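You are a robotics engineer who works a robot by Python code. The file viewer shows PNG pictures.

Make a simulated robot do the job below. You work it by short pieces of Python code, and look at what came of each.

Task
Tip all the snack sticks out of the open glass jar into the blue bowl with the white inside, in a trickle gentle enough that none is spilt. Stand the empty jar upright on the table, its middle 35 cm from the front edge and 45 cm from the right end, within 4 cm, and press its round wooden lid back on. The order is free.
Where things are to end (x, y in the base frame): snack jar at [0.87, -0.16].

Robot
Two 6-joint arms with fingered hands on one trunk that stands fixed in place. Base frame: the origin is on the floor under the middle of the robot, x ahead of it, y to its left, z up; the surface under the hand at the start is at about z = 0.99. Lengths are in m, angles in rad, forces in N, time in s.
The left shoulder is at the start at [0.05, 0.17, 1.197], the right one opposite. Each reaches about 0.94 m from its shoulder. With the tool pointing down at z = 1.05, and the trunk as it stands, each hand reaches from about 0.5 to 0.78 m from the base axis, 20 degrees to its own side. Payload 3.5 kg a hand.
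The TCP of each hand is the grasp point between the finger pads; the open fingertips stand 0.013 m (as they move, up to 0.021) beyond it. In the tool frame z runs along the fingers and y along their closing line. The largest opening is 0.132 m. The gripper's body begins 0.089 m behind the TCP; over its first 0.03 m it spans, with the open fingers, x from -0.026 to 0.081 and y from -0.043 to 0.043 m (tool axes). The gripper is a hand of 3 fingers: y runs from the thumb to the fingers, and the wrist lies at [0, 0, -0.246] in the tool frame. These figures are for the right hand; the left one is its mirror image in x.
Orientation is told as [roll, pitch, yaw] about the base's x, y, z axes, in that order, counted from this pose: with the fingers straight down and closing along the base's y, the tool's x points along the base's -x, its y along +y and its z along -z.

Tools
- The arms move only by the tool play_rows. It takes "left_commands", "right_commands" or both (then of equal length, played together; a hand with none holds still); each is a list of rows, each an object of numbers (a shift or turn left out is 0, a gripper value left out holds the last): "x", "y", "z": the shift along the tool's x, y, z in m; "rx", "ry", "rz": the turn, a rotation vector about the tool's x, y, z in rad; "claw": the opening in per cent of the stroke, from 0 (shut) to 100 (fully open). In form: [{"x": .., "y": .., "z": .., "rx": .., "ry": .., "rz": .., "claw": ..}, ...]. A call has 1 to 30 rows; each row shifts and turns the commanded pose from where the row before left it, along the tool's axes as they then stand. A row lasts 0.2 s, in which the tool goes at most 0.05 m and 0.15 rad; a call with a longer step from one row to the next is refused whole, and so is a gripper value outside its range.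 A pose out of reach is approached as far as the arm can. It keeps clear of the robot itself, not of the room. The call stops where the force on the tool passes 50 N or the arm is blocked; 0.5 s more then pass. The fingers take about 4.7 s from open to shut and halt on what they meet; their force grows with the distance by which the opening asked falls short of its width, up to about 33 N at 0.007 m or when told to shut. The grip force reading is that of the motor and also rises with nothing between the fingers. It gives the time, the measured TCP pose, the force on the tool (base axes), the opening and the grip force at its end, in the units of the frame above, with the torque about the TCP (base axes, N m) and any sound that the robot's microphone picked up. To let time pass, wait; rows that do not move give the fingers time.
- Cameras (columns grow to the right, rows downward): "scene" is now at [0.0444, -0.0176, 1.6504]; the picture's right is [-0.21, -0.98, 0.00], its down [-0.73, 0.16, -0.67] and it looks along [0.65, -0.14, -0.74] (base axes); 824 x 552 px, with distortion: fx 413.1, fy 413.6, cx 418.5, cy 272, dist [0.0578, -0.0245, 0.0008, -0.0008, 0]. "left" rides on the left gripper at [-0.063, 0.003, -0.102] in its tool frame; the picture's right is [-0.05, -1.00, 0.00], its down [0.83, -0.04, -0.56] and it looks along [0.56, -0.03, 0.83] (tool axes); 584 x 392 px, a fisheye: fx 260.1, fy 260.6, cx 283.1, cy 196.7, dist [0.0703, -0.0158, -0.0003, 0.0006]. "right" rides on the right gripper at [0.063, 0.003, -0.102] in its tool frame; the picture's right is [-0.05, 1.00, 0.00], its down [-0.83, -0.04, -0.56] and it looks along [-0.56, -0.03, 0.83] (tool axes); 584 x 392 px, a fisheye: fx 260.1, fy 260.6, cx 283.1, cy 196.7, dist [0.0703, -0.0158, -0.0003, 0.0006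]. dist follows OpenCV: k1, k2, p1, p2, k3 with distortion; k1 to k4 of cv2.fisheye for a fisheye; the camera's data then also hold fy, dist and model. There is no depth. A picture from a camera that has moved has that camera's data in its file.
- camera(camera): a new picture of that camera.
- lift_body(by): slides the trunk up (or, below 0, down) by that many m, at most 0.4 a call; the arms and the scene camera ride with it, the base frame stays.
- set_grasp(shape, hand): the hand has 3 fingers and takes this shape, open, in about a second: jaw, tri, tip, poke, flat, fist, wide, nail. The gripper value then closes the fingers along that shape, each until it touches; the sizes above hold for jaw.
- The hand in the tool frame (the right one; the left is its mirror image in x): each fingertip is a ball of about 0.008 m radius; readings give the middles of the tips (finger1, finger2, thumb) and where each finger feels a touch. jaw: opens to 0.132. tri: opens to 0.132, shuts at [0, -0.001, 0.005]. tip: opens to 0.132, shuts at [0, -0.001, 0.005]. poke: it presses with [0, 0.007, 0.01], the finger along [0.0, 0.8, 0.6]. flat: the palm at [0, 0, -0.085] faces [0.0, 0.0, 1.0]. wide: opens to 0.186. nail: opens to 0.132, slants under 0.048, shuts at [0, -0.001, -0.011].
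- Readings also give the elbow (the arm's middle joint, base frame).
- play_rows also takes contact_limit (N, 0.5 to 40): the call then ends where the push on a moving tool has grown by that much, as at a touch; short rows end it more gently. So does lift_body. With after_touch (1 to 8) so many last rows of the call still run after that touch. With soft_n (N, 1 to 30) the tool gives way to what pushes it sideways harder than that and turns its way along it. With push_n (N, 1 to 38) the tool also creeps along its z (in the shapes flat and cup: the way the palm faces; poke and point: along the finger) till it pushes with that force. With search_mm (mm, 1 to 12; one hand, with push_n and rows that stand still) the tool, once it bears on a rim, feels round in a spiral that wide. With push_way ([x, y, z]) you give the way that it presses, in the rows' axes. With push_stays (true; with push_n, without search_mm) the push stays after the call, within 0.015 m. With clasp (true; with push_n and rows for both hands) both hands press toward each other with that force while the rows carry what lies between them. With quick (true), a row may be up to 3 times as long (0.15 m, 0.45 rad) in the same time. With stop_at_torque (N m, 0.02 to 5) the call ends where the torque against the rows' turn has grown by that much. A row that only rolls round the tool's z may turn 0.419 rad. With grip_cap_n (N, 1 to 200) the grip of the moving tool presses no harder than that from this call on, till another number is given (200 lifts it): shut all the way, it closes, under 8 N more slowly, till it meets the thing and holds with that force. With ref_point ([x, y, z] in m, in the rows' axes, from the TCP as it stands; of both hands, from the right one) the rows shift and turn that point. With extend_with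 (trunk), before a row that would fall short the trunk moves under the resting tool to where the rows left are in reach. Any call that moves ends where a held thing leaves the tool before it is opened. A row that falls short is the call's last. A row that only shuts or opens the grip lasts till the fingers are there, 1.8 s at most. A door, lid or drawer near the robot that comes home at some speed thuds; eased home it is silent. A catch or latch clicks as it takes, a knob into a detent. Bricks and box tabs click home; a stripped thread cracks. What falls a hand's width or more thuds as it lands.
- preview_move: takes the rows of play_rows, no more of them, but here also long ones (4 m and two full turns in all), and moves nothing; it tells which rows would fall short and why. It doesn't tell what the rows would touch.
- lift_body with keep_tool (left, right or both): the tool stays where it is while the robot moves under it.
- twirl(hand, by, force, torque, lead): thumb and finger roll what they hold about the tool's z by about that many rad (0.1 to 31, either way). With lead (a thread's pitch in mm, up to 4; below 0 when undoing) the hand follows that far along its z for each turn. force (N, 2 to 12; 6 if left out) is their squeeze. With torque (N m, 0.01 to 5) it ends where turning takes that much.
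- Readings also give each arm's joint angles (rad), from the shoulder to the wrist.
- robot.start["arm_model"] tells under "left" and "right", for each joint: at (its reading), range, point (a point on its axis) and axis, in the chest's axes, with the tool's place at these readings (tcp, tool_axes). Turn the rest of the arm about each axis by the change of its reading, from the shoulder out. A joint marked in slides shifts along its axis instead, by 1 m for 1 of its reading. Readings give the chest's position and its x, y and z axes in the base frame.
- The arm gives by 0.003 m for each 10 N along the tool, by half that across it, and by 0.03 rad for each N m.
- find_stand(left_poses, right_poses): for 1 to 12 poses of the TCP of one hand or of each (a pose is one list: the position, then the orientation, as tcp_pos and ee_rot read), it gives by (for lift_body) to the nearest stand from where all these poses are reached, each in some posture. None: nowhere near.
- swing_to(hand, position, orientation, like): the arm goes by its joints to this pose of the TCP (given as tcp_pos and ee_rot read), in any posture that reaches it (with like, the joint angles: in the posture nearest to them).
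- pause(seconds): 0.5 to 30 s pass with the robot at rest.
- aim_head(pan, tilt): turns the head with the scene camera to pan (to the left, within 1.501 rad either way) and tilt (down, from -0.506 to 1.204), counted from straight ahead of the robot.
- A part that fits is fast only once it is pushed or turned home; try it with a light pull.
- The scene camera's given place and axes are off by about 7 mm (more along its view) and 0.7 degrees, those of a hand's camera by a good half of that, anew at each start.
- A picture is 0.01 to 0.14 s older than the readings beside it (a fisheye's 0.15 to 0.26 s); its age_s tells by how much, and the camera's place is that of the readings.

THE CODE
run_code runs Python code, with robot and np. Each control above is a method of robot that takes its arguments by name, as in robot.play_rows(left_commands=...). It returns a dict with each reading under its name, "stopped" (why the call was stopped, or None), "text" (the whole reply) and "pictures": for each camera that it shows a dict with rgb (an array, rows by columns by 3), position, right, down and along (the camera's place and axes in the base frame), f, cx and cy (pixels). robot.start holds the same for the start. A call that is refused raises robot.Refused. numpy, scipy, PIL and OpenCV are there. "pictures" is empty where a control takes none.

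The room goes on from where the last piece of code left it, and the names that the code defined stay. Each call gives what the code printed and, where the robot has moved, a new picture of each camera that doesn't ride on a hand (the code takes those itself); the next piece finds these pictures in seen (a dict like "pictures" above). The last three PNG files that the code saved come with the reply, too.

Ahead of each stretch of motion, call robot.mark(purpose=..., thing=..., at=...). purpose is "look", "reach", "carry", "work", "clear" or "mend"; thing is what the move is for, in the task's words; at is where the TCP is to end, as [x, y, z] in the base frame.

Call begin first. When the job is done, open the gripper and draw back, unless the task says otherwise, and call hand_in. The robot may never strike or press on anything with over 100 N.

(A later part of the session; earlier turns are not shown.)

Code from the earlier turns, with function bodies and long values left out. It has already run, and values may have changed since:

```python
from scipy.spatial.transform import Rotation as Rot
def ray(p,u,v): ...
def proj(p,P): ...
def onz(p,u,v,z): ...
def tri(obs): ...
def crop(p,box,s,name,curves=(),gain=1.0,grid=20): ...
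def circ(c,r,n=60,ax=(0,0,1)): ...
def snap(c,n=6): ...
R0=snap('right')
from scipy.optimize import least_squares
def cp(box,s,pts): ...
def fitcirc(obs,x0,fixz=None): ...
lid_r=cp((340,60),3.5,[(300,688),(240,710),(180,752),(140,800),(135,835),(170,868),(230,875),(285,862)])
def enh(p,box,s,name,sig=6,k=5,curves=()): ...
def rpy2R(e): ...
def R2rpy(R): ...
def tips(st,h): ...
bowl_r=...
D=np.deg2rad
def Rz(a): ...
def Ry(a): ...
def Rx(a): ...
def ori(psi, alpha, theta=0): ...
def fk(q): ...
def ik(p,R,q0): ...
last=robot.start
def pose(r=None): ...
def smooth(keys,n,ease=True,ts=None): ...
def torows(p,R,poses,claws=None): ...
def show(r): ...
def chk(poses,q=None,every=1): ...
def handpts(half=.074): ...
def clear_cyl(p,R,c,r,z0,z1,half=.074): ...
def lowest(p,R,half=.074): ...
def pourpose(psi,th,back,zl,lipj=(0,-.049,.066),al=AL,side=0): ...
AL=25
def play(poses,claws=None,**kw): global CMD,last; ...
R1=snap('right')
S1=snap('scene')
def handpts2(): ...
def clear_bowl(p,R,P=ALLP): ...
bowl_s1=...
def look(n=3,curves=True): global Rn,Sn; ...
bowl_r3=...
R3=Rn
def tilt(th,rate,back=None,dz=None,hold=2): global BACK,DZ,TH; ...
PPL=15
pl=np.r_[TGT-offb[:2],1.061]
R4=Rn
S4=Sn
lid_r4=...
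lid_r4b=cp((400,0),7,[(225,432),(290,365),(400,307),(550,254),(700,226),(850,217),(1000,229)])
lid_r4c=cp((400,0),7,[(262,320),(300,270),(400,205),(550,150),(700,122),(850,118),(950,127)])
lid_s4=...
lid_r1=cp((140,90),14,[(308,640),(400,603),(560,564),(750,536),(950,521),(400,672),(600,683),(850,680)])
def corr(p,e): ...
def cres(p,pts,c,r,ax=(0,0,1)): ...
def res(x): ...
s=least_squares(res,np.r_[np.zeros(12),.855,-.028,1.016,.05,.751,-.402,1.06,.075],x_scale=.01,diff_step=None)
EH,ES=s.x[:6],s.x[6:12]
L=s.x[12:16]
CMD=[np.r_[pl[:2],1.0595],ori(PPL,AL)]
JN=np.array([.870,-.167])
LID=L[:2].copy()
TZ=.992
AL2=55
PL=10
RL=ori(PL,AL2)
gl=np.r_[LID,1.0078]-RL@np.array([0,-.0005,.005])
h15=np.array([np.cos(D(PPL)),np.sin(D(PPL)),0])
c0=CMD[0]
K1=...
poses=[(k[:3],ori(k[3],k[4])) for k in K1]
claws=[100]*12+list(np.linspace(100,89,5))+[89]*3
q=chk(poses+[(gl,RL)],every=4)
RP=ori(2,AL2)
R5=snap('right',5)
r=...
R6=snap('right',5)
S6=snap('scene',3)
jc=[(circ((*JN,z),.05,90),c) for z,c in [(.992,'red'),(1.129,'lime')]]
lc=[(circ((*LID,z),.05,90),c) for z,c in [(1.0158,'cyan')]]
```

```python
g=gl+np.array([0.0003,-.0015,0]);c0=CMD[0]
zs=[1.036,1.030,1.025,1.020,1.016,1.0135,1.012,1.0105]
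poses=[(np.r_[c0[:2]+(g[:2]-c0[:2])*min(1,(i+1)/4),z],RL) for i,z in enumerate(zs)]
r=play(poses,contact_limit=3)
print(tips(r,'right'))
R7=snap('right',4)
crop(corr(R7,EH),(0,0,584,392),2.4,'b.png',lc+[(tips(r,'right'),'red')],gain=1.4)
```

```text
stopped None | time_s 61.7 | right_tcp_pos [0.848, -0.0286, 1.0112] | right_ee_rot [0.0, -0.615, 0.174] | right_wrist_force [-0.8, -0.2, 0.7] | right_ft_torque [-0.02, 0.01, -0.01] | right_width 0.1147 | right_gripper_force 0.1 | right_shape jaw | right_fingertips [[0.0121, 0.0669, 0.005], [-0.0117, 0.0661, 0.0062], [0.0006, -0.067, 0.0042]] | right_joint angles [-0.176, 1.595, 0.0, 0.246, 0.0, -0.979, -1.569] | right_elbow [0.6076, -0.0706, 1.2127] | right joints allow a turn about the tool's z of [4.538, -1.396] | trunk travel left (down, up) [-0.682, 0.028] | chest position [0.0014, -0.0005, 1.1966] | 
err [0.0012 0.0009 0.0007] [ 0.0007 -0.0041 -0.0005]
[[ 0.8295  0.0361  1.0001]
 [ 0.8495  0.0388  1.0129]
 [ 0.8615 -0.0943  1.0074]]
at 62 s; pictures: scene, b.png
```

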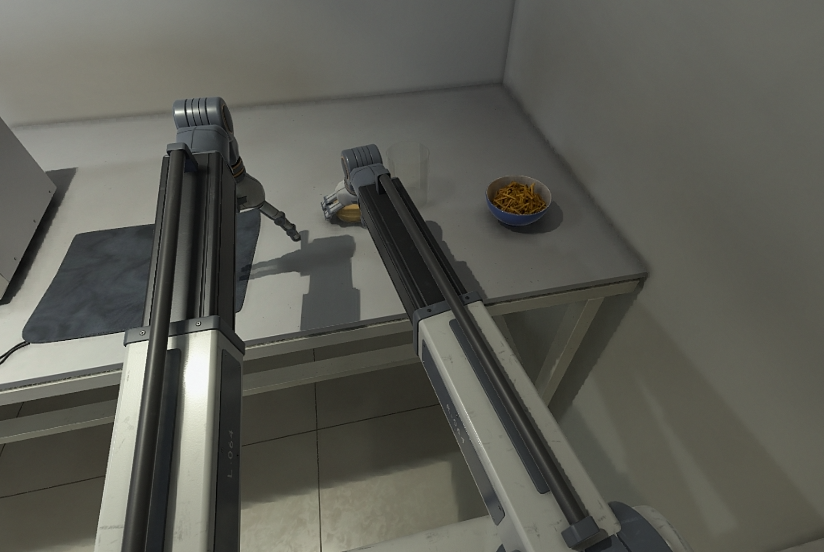

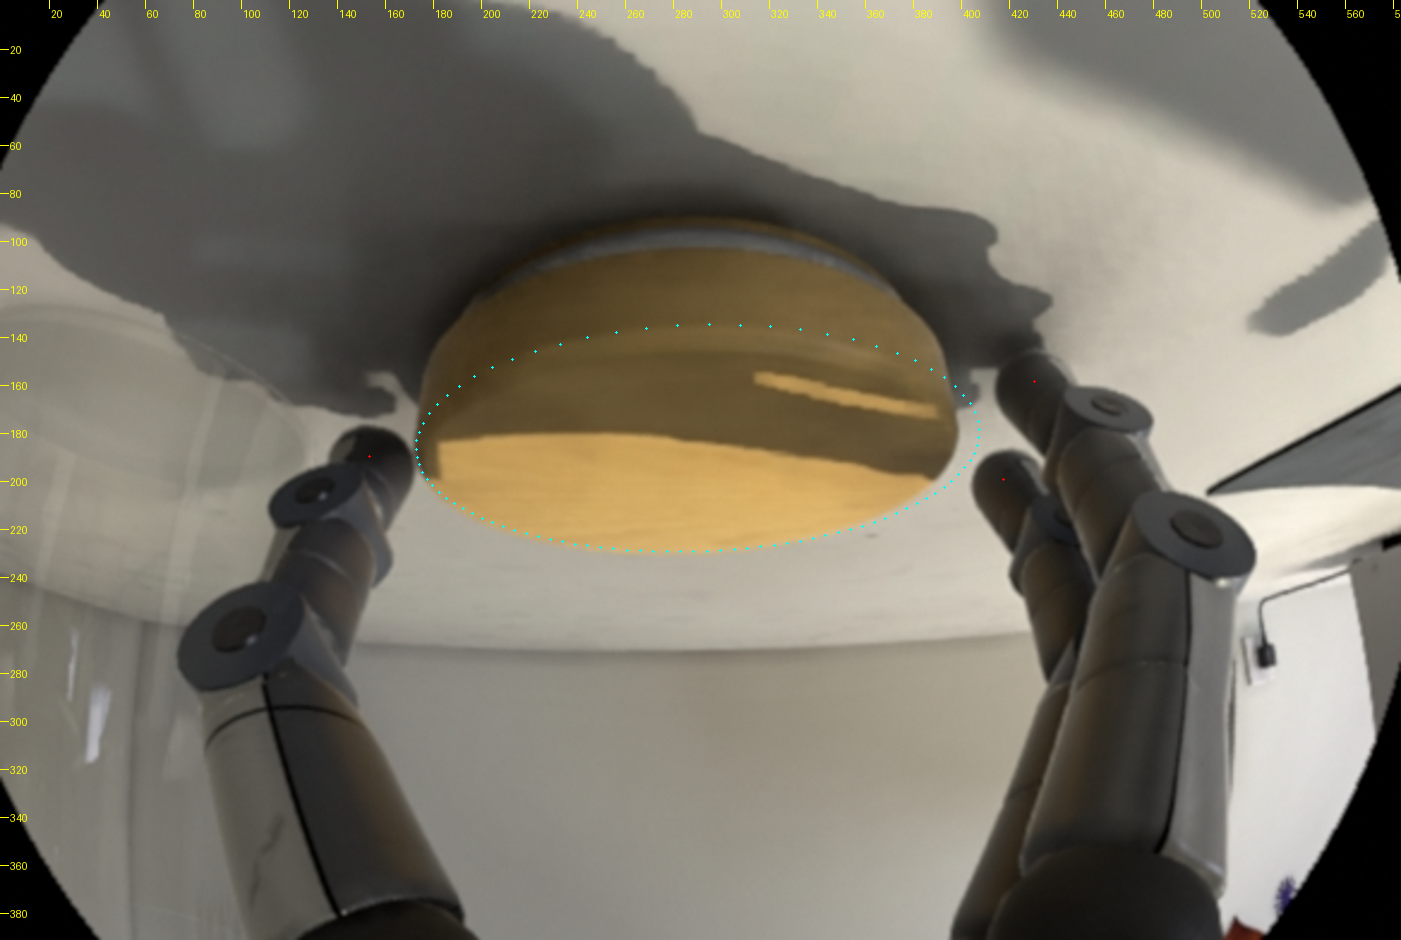

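```python
c1=CMD[0]+np.array([0.0002,-.0013,.0007])
r=play([(c1,RL)]*3,[84,0,0],grip_cap_n=12)
print(tips(r,'right'))
R8=snap('right',4)
crop(corr(R8,EH),(100,50,480,300),3.6,'b.png',lc+[(tips(r,'right'),'red')],gain=1.6,grid=10)
```

```text
stopped None | time_s 63.9 | right_tcp_pos [0.847, -0.029, 1.0117] | right_ee_rot [0.0, -0.615, 0.174] | right_wrist_force [0.3, -0.5, -0.1] | right_mean force [0.18, -0.19, 0.02] | right_ft_torque [-0.01, -0.04, -0.01] | right_width 0.0923 | right_gripper_force 11.9 | right_shape jaw | right_fingertips [[0.0123, 0.0538, 0.0047], [-0.0121, 0.0535, 0.0044], [-0.0007, -0.0559, 0.0038]] | right_touch [[0.0102, 0.0473, 0.0066], [-0.0097, 0.0476, 0.0043], [-0.0007, -0.0505, 0.0018]] | right_joint angles [-0.175, 1.597, 0.0, 0.246, 0.0, -0.981, -1.573] | right_elbow [0.6044, -0.073, 1.2106] | right joints allow a turn about the tool's z of [4.538, -1.396] | trunk travel left (down, up) [-0.682, 0.028] | chest position [0.0014, -0.0005, 1.1966] | 
err [-0.      0.0018  0.0005] [ 0.0007 -0.0041 -0.0005]
[[ 0.8305  0.0227  1.0008]
 [ 0.85    0.0258  1.0151]
 [ 0.8594 -0.0836  1.009 ]]
at 64 s; pictures: scene, b.png
```

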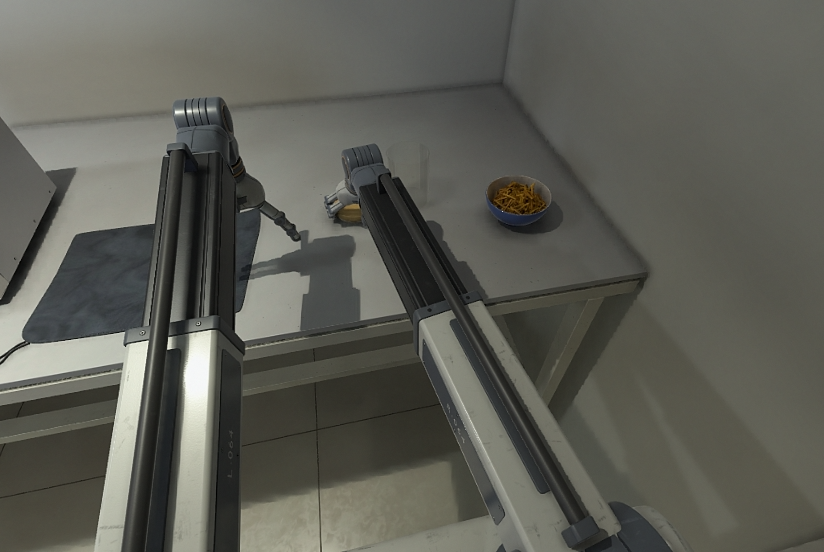

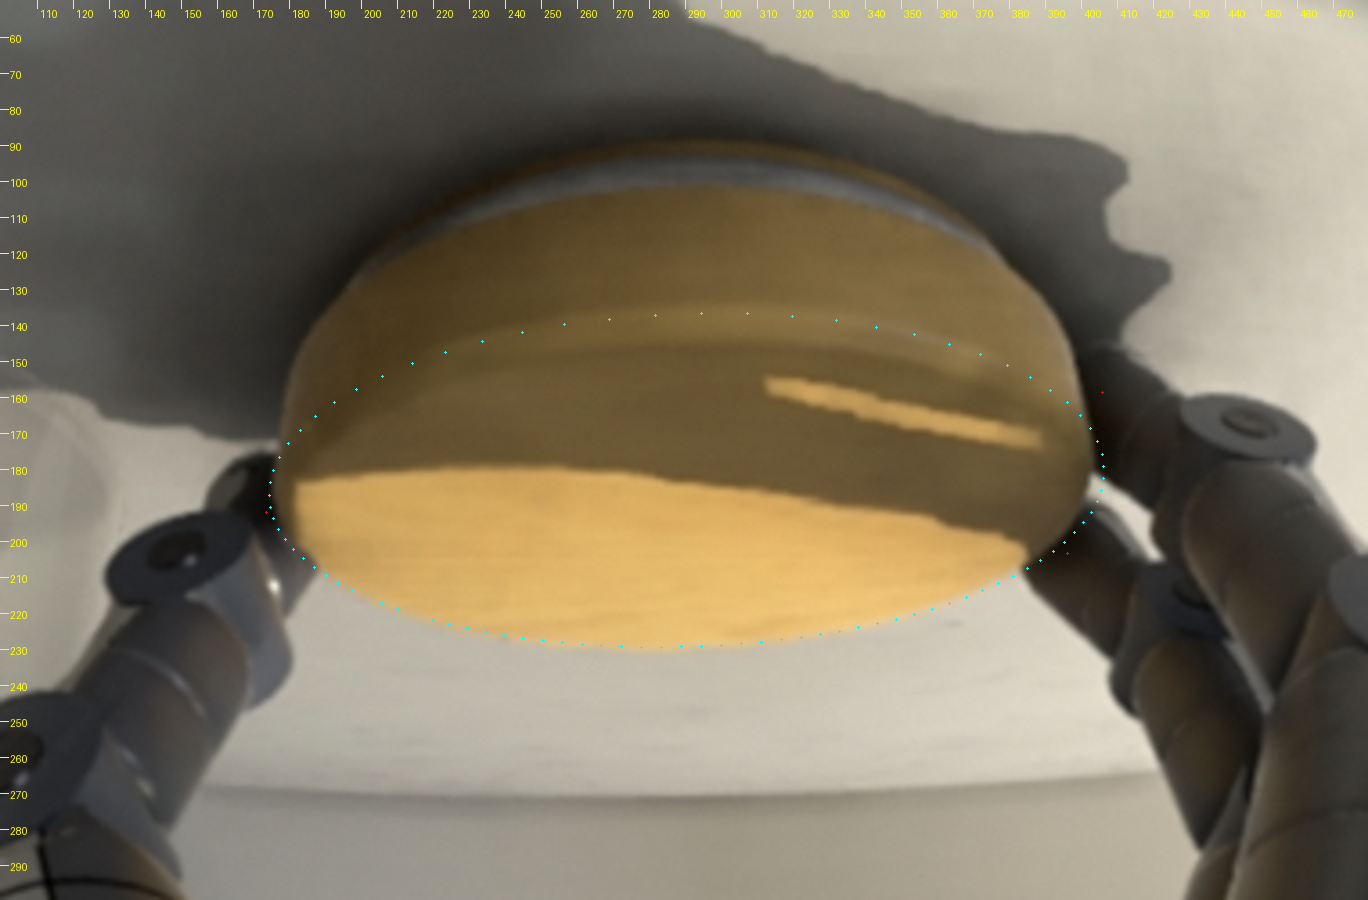

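```python
pL,RLm=pose()
LT_t=RLm.T@(np.r_[.8494,-.0283,1.0158]-pL);LA_t=RLm.T@np.array([0,0,1.])
JN=np.array([.8695,-.1655]);PJ=3;RP=ori(PJ,AL2)
ph=np.r_[JN,1.128+.024+.010]-RP@LT_t;print(ph)
c0=CMD[0]
K=smooth([[*c0,PL],[c0[0],c0[1]+.001,1.07,PL],[c0[0]+.003,c0[1]-.004,1.145,PL],[.858,-.075,1.168,7],[*ph[:2]+[-.001,.025],1.166,PJ],[*ph,PJ]],20,ts=[0,.22,.46,.64,.86,1])
poses=[(k[:3],ori(k[3],AL2)) for k in K]
print(np.array([round(clear_cyl(p,R,JN,.05,TZ,1.129,.062),3) for (p,R) in poses]))
pv=robot.preview_move(right_commands=torows(*CMD,poses))['text'];print(pv)
if pv.startswith('every row'):
    robot.mark(purpose='carry',thing='round wooden lid',at=(ph-[0,0,.018]).tolist())
    r=play(poses)
    R9=snap('right',8);S9=snap('scene',3);L9=snap('left',4)
    p,R=pose()
    lc=[(circ(p+R@(LT_t-h*LA_t),rr,90,R@LA_t),c) for h,rr,c in [(0,.049,'cyan'),(.024,.046,'magenta')]]
    jc=[(circ((*JN,z),.049,90),c) for z,c in [(.992,'red'),(1.128,'lime')]]
    crop(corr(R9,EH),(100,0,480,260),3.6,'a.png',lc+jc,gain=1.5,grid=10)
    enh(corr(R9,EH),(100,0,480,260),3.6,'b.png',4,7)
    crop(corr(S9,ES),(330,80,480,240),6,'c.png',jc+lc,gain=1.5)
```

```text
[ 0.867  -0.1659  1.1579]
[0.017 0.017 0.017 0.018 0.018 0.018 0.017 0.016 0.014 0.017 0.022 0.027 0.027 0.026 0.026 0.025 0.023 0.021 0.017 0.014]
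every row is in reach
right fingertips at the last pose, as now bent (base frame): [[0.857, -0.111, 1.147], [0.877, -0.11, 1.161], [0.872, -0.221, 1.155]]
stopped None | time_s 68.4 | right_tcp_pos [0.867, -0.1648, 1.1578] | right_ee_rot [0.001, -0.615, 0.051] | right_wrist_force [-0.3, 0.7, -0.3] | right_ft_torque [-0.01, 0.0, 0.02] | right_width 0.0922 | right_gripper_force 11.9 | right_shape jaw | right_fingertips [[0.0123, 0.0538, 0.0047], [-0.0121, 0.0535, 0.0044], [-0.0007, -0.0559, 0.0038]] | right_touch [[0.0113, 0.0478, 0.0058], [-0.01, 0.0479, 0.0041], [-0.0003, -0.0502, 0.0015]] | right_joint angles [0.003, 1.81, 0.0, 0.272, 0.035, -1.196, -1.628] | right_elbow [0.6228, -0.1723, 1.339] | right joints allow a turn about the tool's z of [4.538, -1.396] | trunk travel left (down, up) [-0.682, 0.028] | chest position [0.0014, -0.0007, 1.1966] | 
err [-0.      0.0011 -0.0001] [ 0.001  -0.0041 -0.0008]
at 68 s; pictures: scene, a.png, b.png, c.png
```

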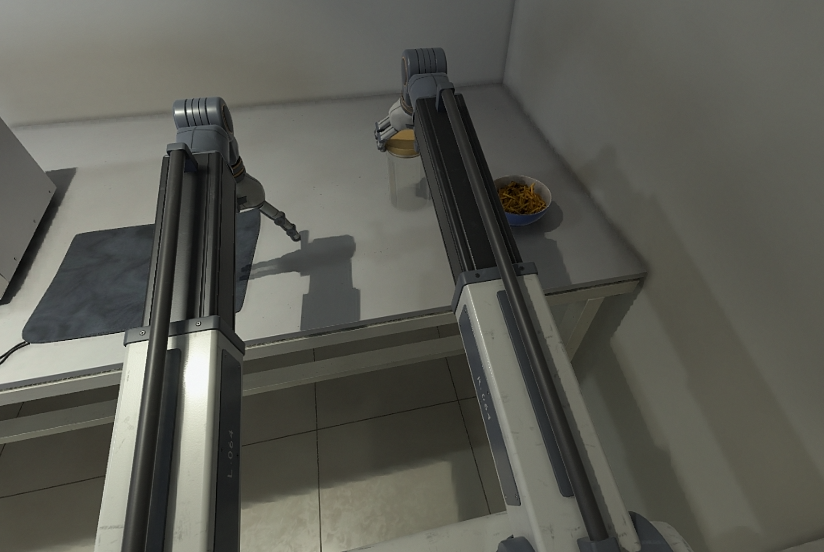

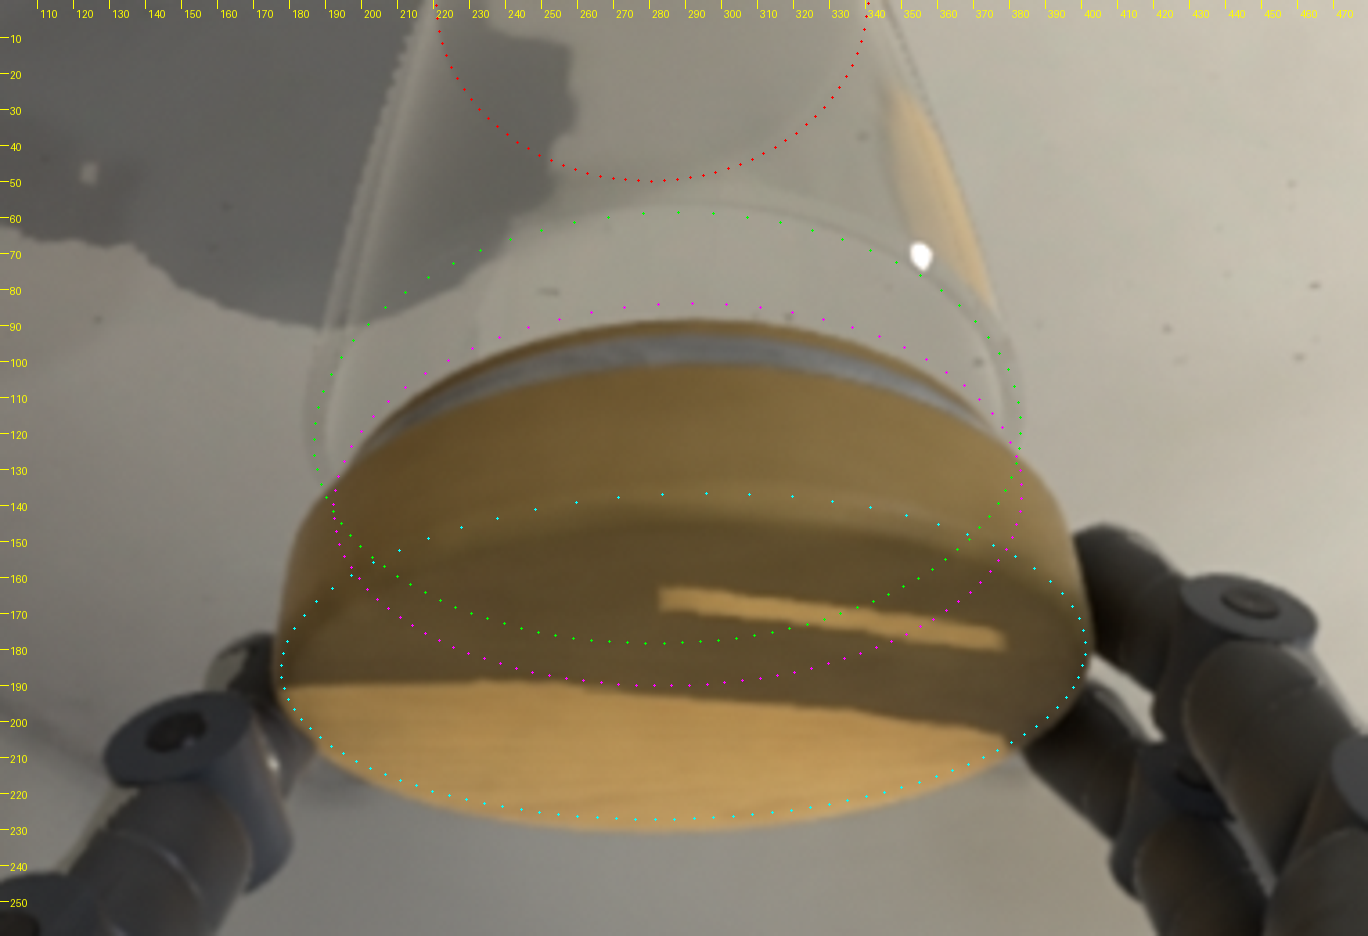

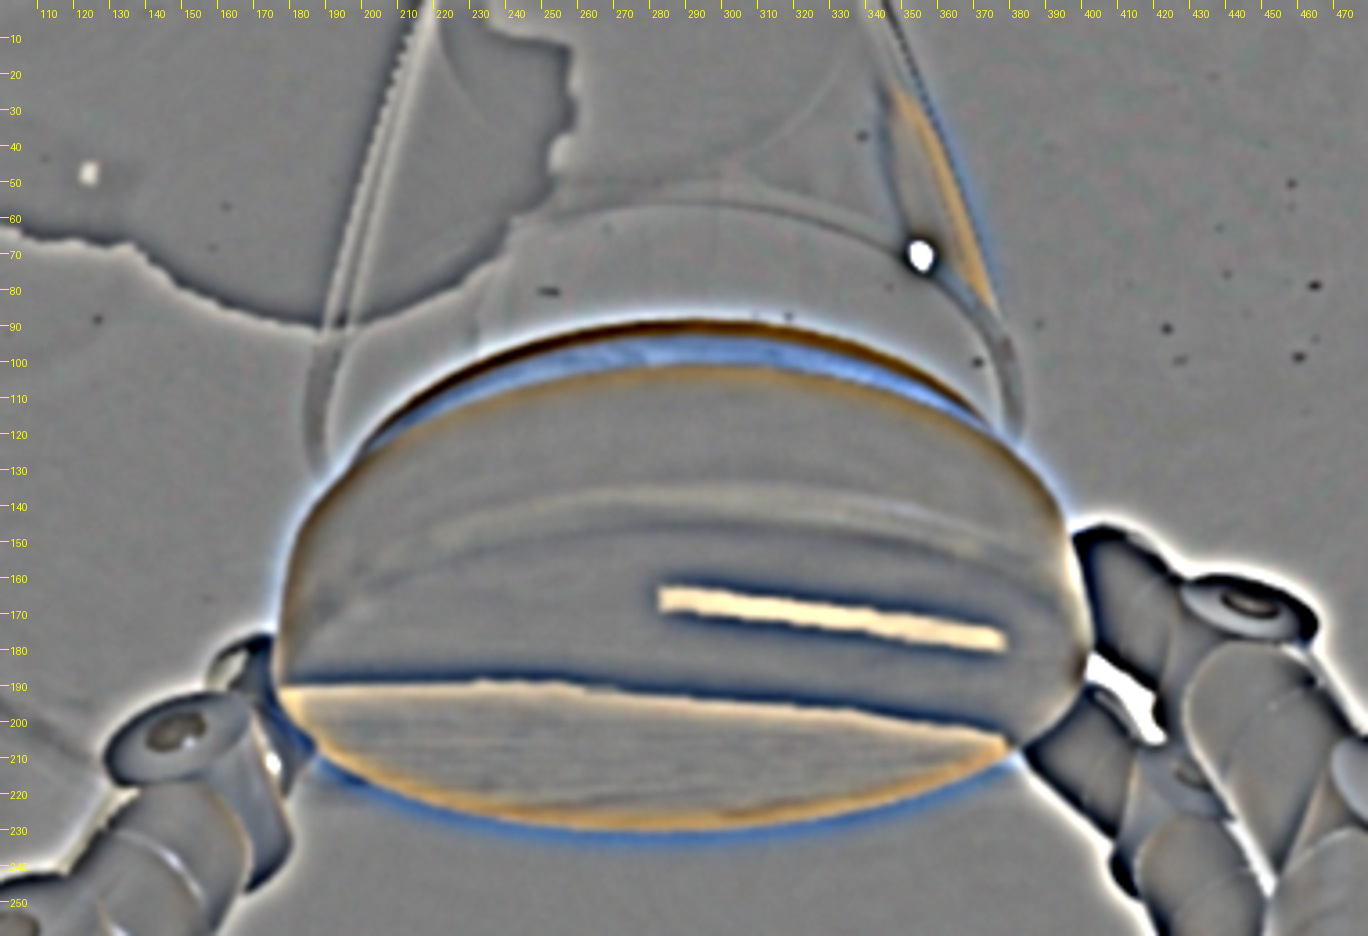

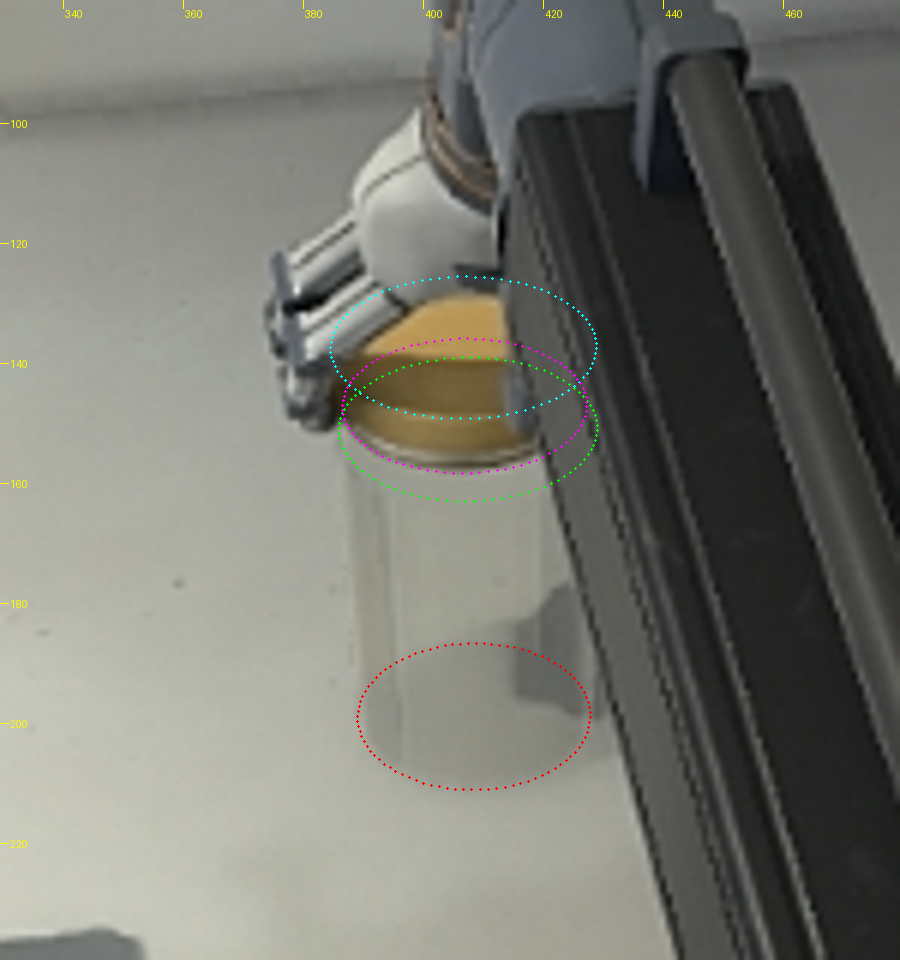

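```python
rim9_out=cp((100,0),3.6,[(310,470),(303,425),(308,370),(1015,345),(1025,400),(1022,432),(600,208),(690,200),(790,208),(870,233)])
rim9_in=cp((100,0),3.6,[(332,455),(327,420),(335,370),(990,350),(1002,400),(960,300),(600,213),(690,205),(790,213),(870,239)])
rim5_in=cp((160,0),3.5,[(168,963),(200,995),(270,1018),(370,1027),(480,1018),(570,995),(622,955),(600,905),(530,884),(430,877),(330,884),(230,908)])
lid9_top=cp((100,0),3.6,[(275,680),(320,750),(420,802),(540,826),(660,831),(800,818),(930,788),(1030,742),(1088,670),(520,513),(700,495),(880,512)])
lid9_bot=cp((100,0),3.6,[(300,525),(350,468),(450,410),(560,377),(700,364),(840,378),(960,420),(1045,485)])
lid6=cp((0,0),2.4,[(449,340),(480,400),(560,442),(670,457),(780,438),(865,392),(902,325),(600,209),(690,200),(790,216)])
lid7=cp((0,0),2.4,[(418,445),(455,500),(550,540),(680,553),(810,537),(910,498),(957,435),(600,338),(710,327),(830,337)])
def res(x):
    eh,es,L,B,J=x[:6],x[6:12],x[12:16],x[16:20],x[20:25]
    o=[cres(corr(p,eh),pts,L[:3],L[3]) for p,pts in[(R0,lid_r),(R1,lid_r1),(R4,lid_r4),(R6,lid6),(R7,lid7)]]
    o+=[2*cres(corr(S4,es),lid_s4,L[:3],L[3]),2*cres(corr(S1,es),bowl_s1,B[:3],B[3])]
    o+=[cres(corr(p,eh),pts,B[:3],B[3]) for p,pts in[(R0,bowl_r),(R3,bowl_r3)]]
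    o+=[cres(corr(R9,eh),rim9_out,J[:3],J[3]),cres(corr(R9,eh),rim9_in,J[:3],J[4]),cres(corr(R5,eh),rim5_in,J[:3],J[4])]
    o+=[eh[:3]/.002,eh[3:]/.004,es[:3]/.004,es[3:]/.007]
    return np.concatenate(o)
s2=least_squares(res,np.r_[s.x,*JN,1.128,.049,.047],x_scale=.01)
print(s2.x[:6],s2.x[12:16],s2.x[20:],np.std(s2.fun))
for eh,Lr in[(EH,L[3]),(s2.x[:6],s2.x[15])]:
    c=corr(R9,eh)
    zt=s2.x[14]+pose()[0][2]-pL[2]
    t=least_squares(lambda y:cres(c,lid9_top,(y[0],y[1],zt),y[2]),[.87,-.165,.049],x_scale=.01);print('lid top z fixed',zt,t.x,t.fun.round(1))
    t=least_squares(lambda y:cres(c,lid9_top,y,Lr),[.87,-.165,1.16],x_scale=.01);print('lid top r fixed',t.x)
    for rr in(.049,.05):
        t=least_squares(lambda y:cres(c,lid9_bot,y,rr),[.87,-.165,1.15],x_scale=.01);print('lid bot',rr,t.x,t.fun.round(1))
        t=least_squares(lambda y:cres(c,rim9_out,y,rr),[.87,-.165,1.13],x_scale=.01);print('rim',rr,t.x,t.fun.round(1))
```

```text
[-0.0011 -0.0013  0.004   0.01    0.0006 -0.0103] [ 0.8486 -0.0288  1.0149  0.0488] [ 0.8673 -0.1651  1.1268  0.0495  0.0477] 0.9841481339770561
lid top z fixed 1.1610037267293098 [ 0.8747 -0.1643  0.0524] [-1.3 -0.5  1.4  1.6  1.2  0.5  0.2 -0.  -1.1  0.9  0.7  0.2]
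lid top r fixed [ 0.8688 -0.1646  1.1632]
lid bot 0.049 [ 0.8676 -0.1646  1.1501] [ 0.2 -0.3 -0.1  0.2  0.1  0.1 -0.2  0. ]
rim 0.049 [ 0.8664 -0.166   1.1294] [-0.9 -0.3  2.1  2.1 -0.3 -1.4 -1.7 -0.8  0.3  0.4]
lid bot 0.05 [ 0.8698 -0.1645  1.149 ] [ 0.2 -0.3 -0.1  0.2  0.1  0.1 -0.2  0. ]
rim 0.05 [ 0.8686 -0.1659  1.1279] [-0.9 -0.3  2.1  2.1 -0.3 -1.4 -1.7 -0.8  0.3  0.4]
lid top z fixed 1.1610037267293098 [ 0.8728 -0.1639  0.0518] [-1.1 -0.4  1.3  1.4  1.   0.2  0.  -0.1 -0.8  0.7  0.6  0.2]
lid top r fixed [ 0.8662 -0.1642  1.1635]
lid bot 0.049 [ 0.8667 -0.164   1.1499] [ 0.2 -0.3 -0.2  0.2  0.1  0.2 -0.2  0. ]
rim 0.049 [ 0.8655 -0.1655  1.1291] [-0.9 -0.3  2.1  2.1 -0.3 -1.4 -1.7 -0.8  0.3  0.5]
lid bot 0.05 [ 0.8689 -0.1639  1.1488] [ 0.2 -0.3 -0.2  0.2  0.1  0.2 -0.2  0. ]
rim 0.05 [ 0.8677 -0.1654  1.1275] [-0.9 -0.3  2.1  2.1 -0.3 -1.4 -1.7 -0.8  0.3  0.5]
at 68 s; pictures: none, as the robot has not moved
```

```python
c0=CMD[0];xy=c0[:2]+[-.0012,-.0013]
zs=[1.155,1.152,1.1495,1.147,1.145,1.143,1.141,1.139,1.1375,1.136,1.135,1.134]
poses=[(np.r_[xy,z],RP) for z in zs]
r=play(poses,contact_limit=8)
def look2():
    global Rn,Sn
    Rn=snap('right',6);Sn=snap('scene',3)
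    crop(Rn,(100,0,480,260),3.6,'a.png',[],gain=1.5,grid=10)
    enh(Rn,(100,0,480,260),3.6,'b.png',4,7)
look2()
```

```text
stopped None | time_s 71.0 | right_tcp_pos [0.8652, -0.1664, 1.1368] | right_ee_rot [0.001, -0.617, 0.051] | right_wrist_force [0.4, -0.5, 5.2] | right_ft_torque [0.02, 0.01, 0.03] | right_width 0.0918 | right_gripper_force 11.9 | right_shape jaw | right_fingertips [[0.0123, 0.0538, 0.0047], [-0.0121, 0.0535, 0.0044], [-0.0007, -0.0559, 0.0038]] | right_touch [[0.0112, 0.0487, 0.0062], [-0.0102, 0.0489, 0.004], [-0.0005, -0.0504, 0.002]] | right_joint angles [0.005, 1.778, 0.0, 0.267, 0.037, -1.162, -1.632] | right_elbow [0.6229, -0.1726, 1.3191] | right joints allow a turn about the tool's z of [4.538, -1.396] | trunk travel left (down, up) [-0.682, 0.028] | chest position [0.0009, -0.0006, 1.1967] | 
err [-0.0006  0.0008  0.0028] [ 0.0011 -0.0061 -0.0008]
at 71 s; pictures: scene, a.png, b.png
```

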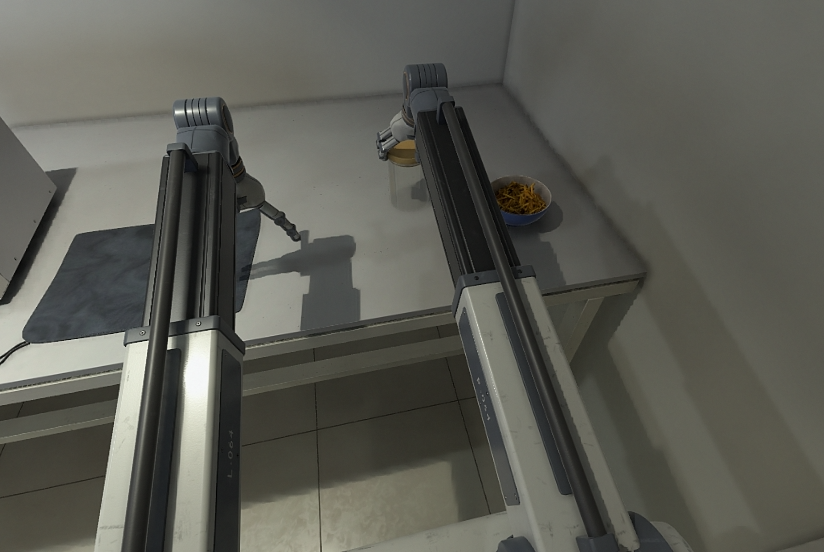

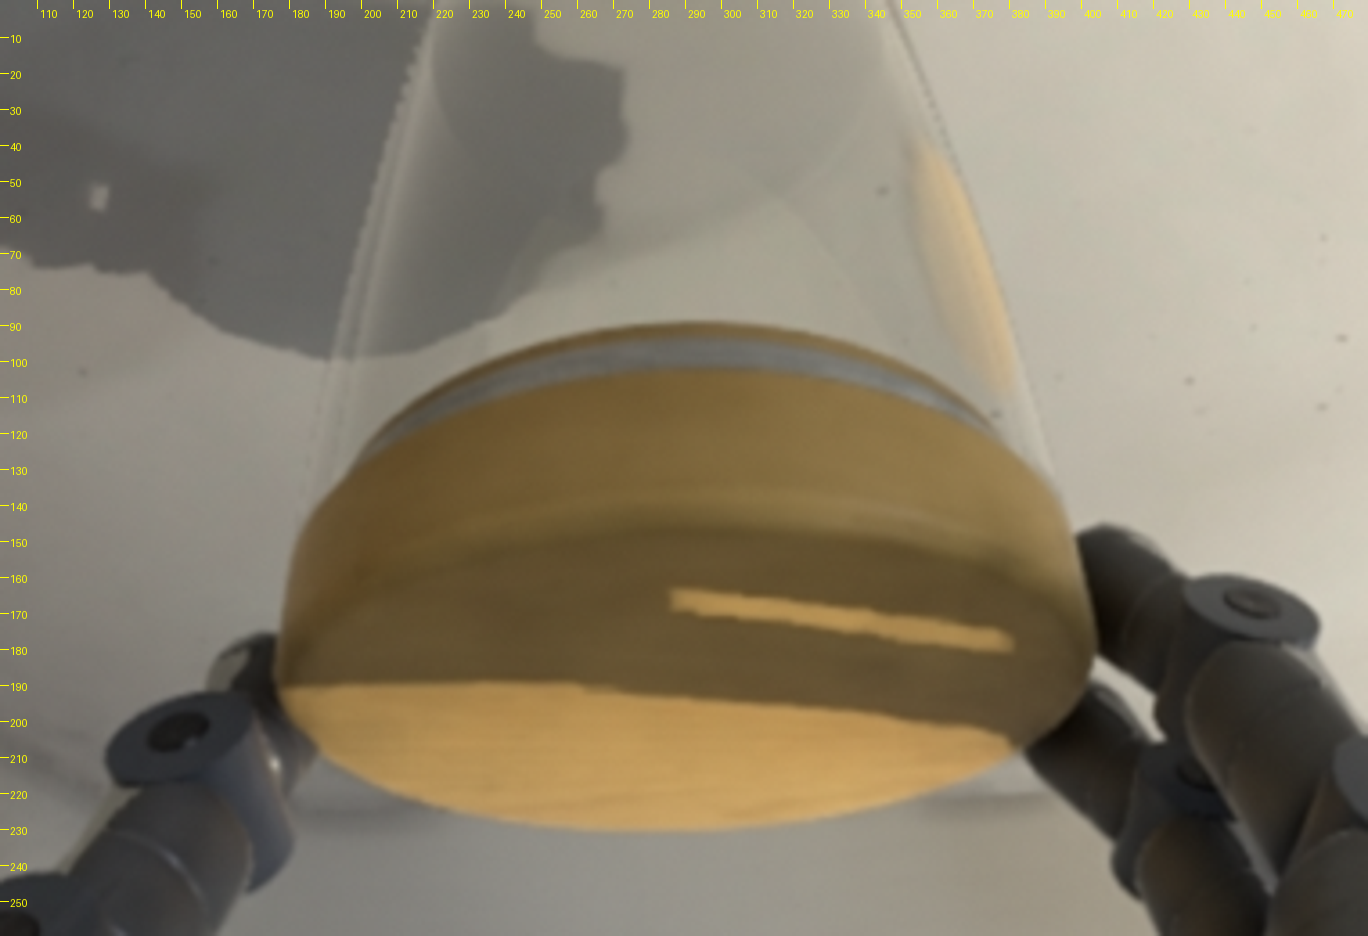

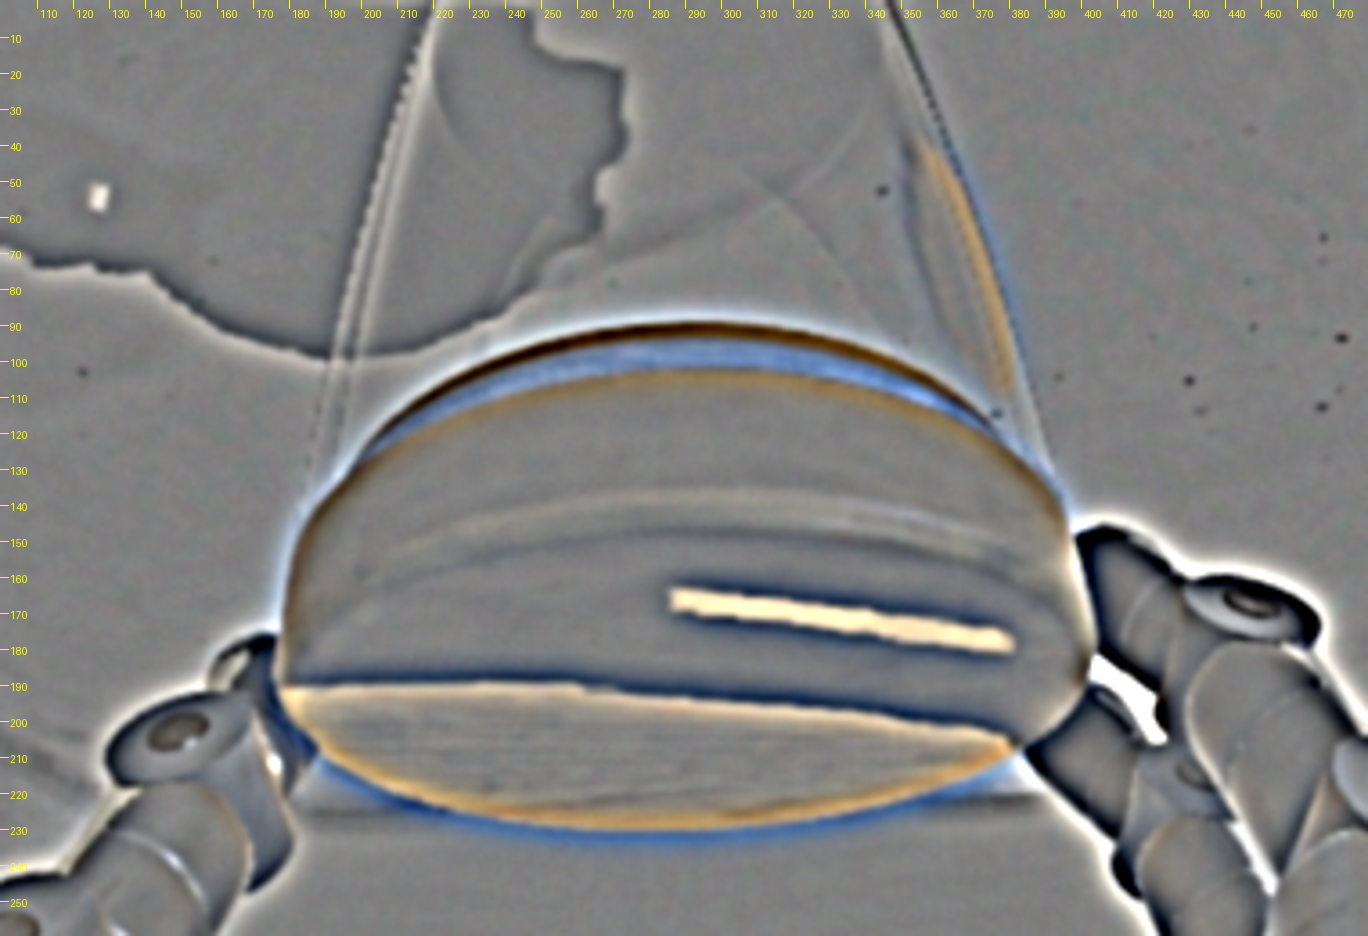

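```python
robot.mark(purpose='work',thing='round wooden lid',at=pose()[0].tolist())
dn=(RP.T@np.array([0,0,-1.])).tolist()
r=play([tuple(CMD)]*9,[0]*9,grip_cap_n=28,push_n=22,push_way=dn);print(r['text'])
look2()
```

```text
stopped None | time_s 73.0 | right_tcp_pos [0.8646, -0.1658, 1.1346] | right_ee_rot [0.001, -0.628, 0.052] | right_wrist_force [2.5, -0.1, 21.2] | right_mean force [2.56, 0.12, 17.55] | right_ft_torque [0.04, 0.0, 0.01] | right_width 0.0875 | right_gripper_force 28.0 | right_shape jaw | right_fingertips [[0.0118, 0.0524, 0.0059], [-0.0117, 0.0528, 0.0049], [0.0004, -0.0551, 0.0039]] | right_touch [[0.0108, 0.0476, 0.005], [-0.0096, 0.048, 0.0044], [-0.0003, -0.0501, 0.002]] | right_joint angles [0.005, 1.772, 0.0, 0.265, 0.037, -1.145, -1.632] | right_elbow [0.6215, -0.1712, 1.3145] | right joints allow a turn about the tool's z of [4.538, -1.222] | trunk travel left (down, up) [-0.682, 0.028] | chest position [-0.0008, 0.0002, 1.1966] | heard snap | 
err [-0.0012  0.0014  0.0006] [ 0.0017 -0.0171  0.0002]
time_s: 73.0
left_tcp_pos: [0.6826, 0.1707, 1.0869]
left_ee_rot: [0.001, 0.0, 0.001]
left_wrist_force: [-0.8, 0.2, 0.1]
left_mean force: [0.03, -0.02, 0.03]
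left_ft_torque: [-0.03, 0.0, 0.02]
left_width: 0.1319
left_gripper_force: 0.1
left_shape: jaw
left_fingertips: [[-0.0121, 0.0746, 0.0049], [0.0121, 0.0742, 0.0052], [0.0005, -0.075, 0.0045]]
left_joint angles: [0.0, 1.782, 0.0, 0.227, 0.0, -1.782, 1.571]
left_elbow: [0.5853, 0.1691, 1.311]
right_tcp_pos: [0.8646, -0.1658, 1.1346]
right_ee_rot: [0.001, -0.628, 0.052]
right_wrist_force: [2.5, -0.1, 21.2]
right_mean force: [2.56, 0.12, 17.55]
right_ft_torque: [0.04, 0.0, 0.01]
right_width: 0.0875
right_gripper_force: 28.0
right_shape: jaw
right_fingertips: [[0.0118, 0.0524, 0.0059], [-0.0117, 0.0528, 0.0049], [0.0004, -0.0551, 0.0039]]
right_touch: [[0.0108, 0.0476, 0.005], [-0.0096, 0.048, 0.0044], [-0.0003, -0.0501, 0.002]]
right_joint angles: [0.005, 1.772, 0.0, 0.265, 0.037, -1.145, -1.632]
right_elbow: [0.6215, -0.1712, 1.3145]
right joints allow a turn about the tool's z of: [4.538, -1.222]
trunk travel left (down, up): [-0.682, 0.028]
chest position: [-0.0008, 0.0002, 1.1966]
chest axes: [[1.0, 0.0, 0.0002], [0.0, 1.0, -0.0003], [-0.0002, 0.0003, 1.0]]
head pan, tilt: [-0.211, 0.838]
heard: snap
at 73 s; pictures: scene, a.png, b.png
```

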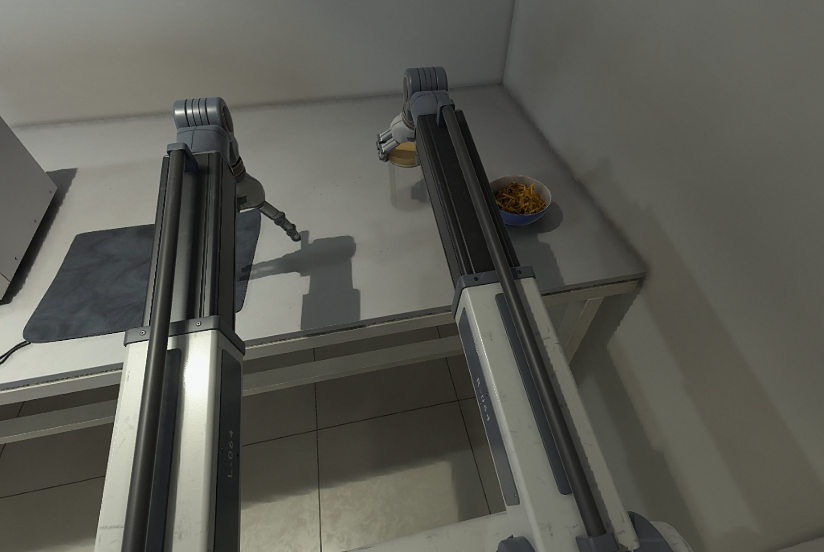

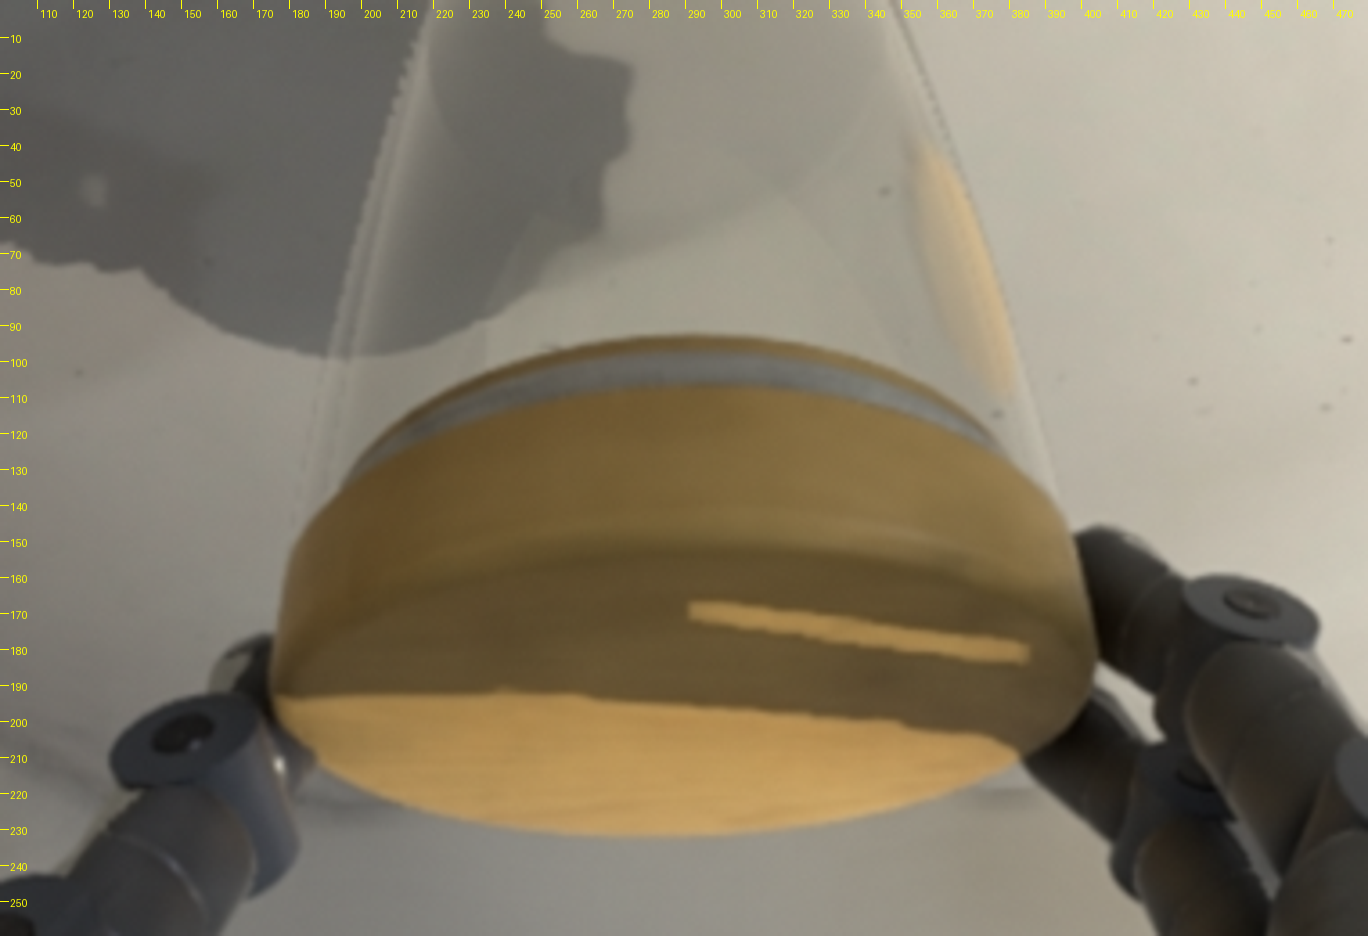

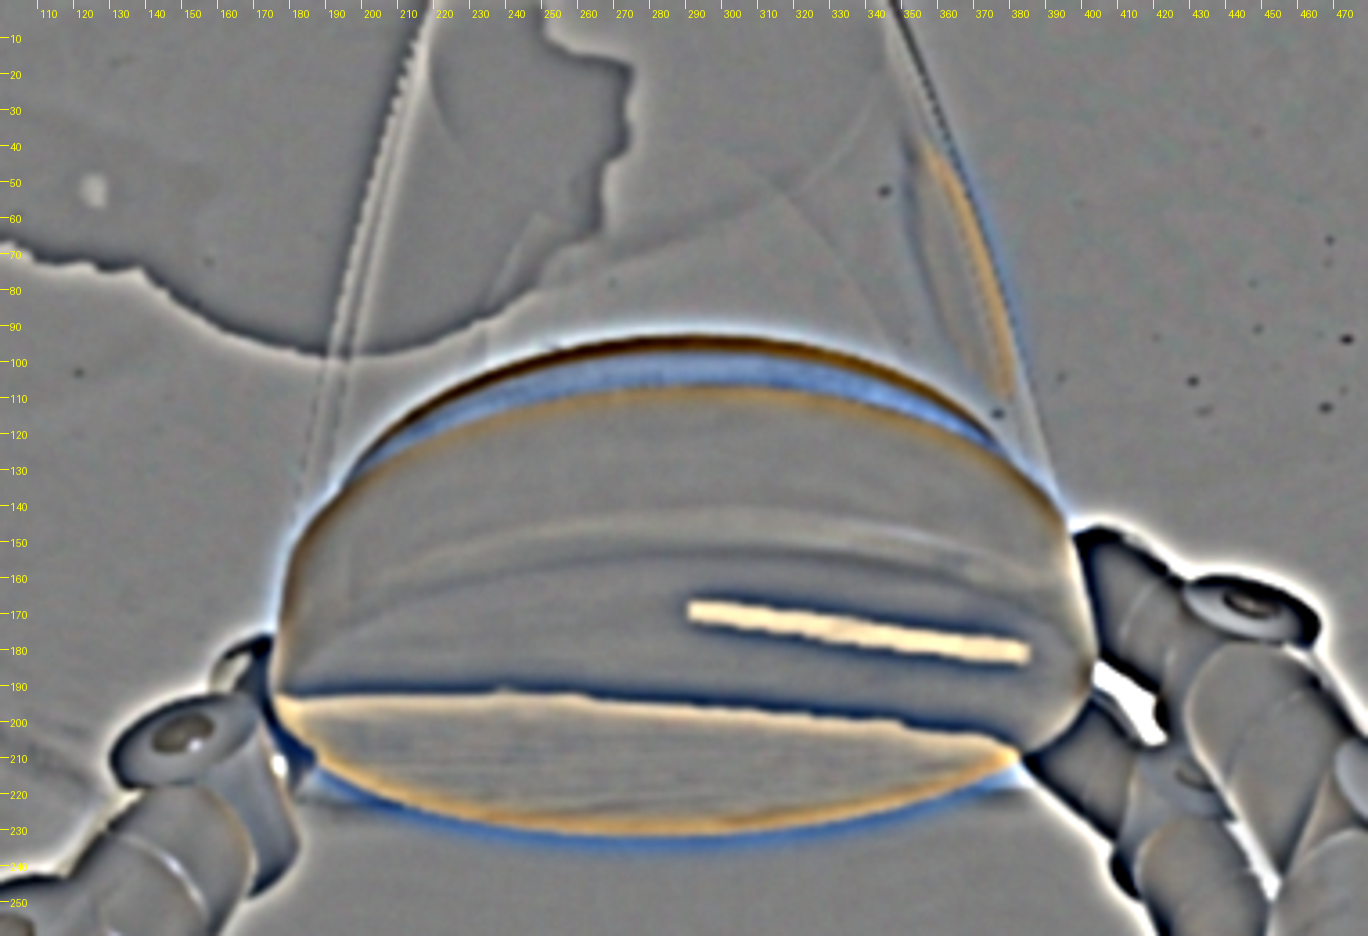

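```python
print(robot.preview_move(right_commands=[{'x':0}])['text']);print(tips(last,'right'))
c=robot.camera(camera='right');print(c['text'])
```

```text
every row is in reach
right fingertips at the last pose, as now bent (base frame): [[0.856, -0.114, 1.111], [0.875, -0.113, 1.125], [0.871, -0.221, 1.119]]
[[ 0.8558 -0.1138  1.1229]
 [ 0.8742 -0.1124  1.1376]
 [ 0.8695 -0.2207  1.1312]]
taken
at 73 s; pictures: scene
```

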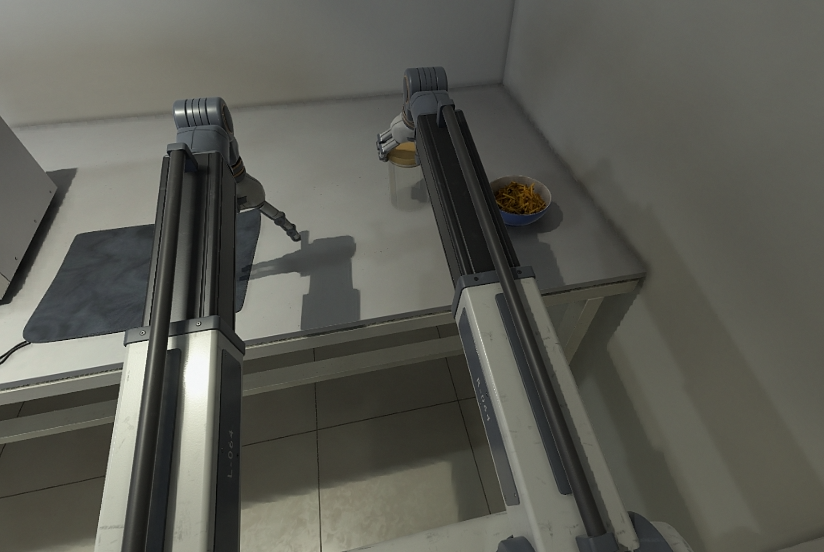

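```python
CMD[0]=np.r_[CMD[0][:2],1.1224]
poses=[(np.r_[CMD[0][:2],z],RP) for z in [1.127,1.132,1.136,1.138]]
r=play(poses+[poses[-1]]*4)
look2()
```

```text
stopped None | time_s 74.7 | right_tcp_pos [0.8654, -0.166, 1.1393] | right_ee_rot [0.001, -0.616, 0.05] | right_wrist_force [1.3, -0.1, -0.9] | right_mean force [0.31, 0.0, -0.73] | right_ft_torque [-0.05, -0.04, 0.0] | right_width 0.087 | right_gripper_force 27.7 | right_shape jaw | right_fingertips [[0.0118, 0.0524, 0.0059], [-0.0117, 0.0528, 0.0049], [0.0004, -0.0562, 0.004]] | right_touch [[0.0117, 0.0485, 0.0051], [-0.0103, 0.0484, 0.0037], [-0.0002, -0.0496, 0.0014]] | right_joint angles [0.005, 1.78, 0.0, 0.267, 0.037, -1.166, -1.632] | right_elbow [0.6226, -0.1707, 1.3233] | right joints allow a turn about the tool's z of [4.538, -1.396] | trunk travel left (down, up) [-0.682, 0.028] | chest position [0.0016, 0.0002, 1.1962] | heard pop | 
err [-0.0004  0.0012  0.0013] [ 0.0011 -0.0051 -0.0018]
at 75 s; pictures: scene, a.png, b.png
```

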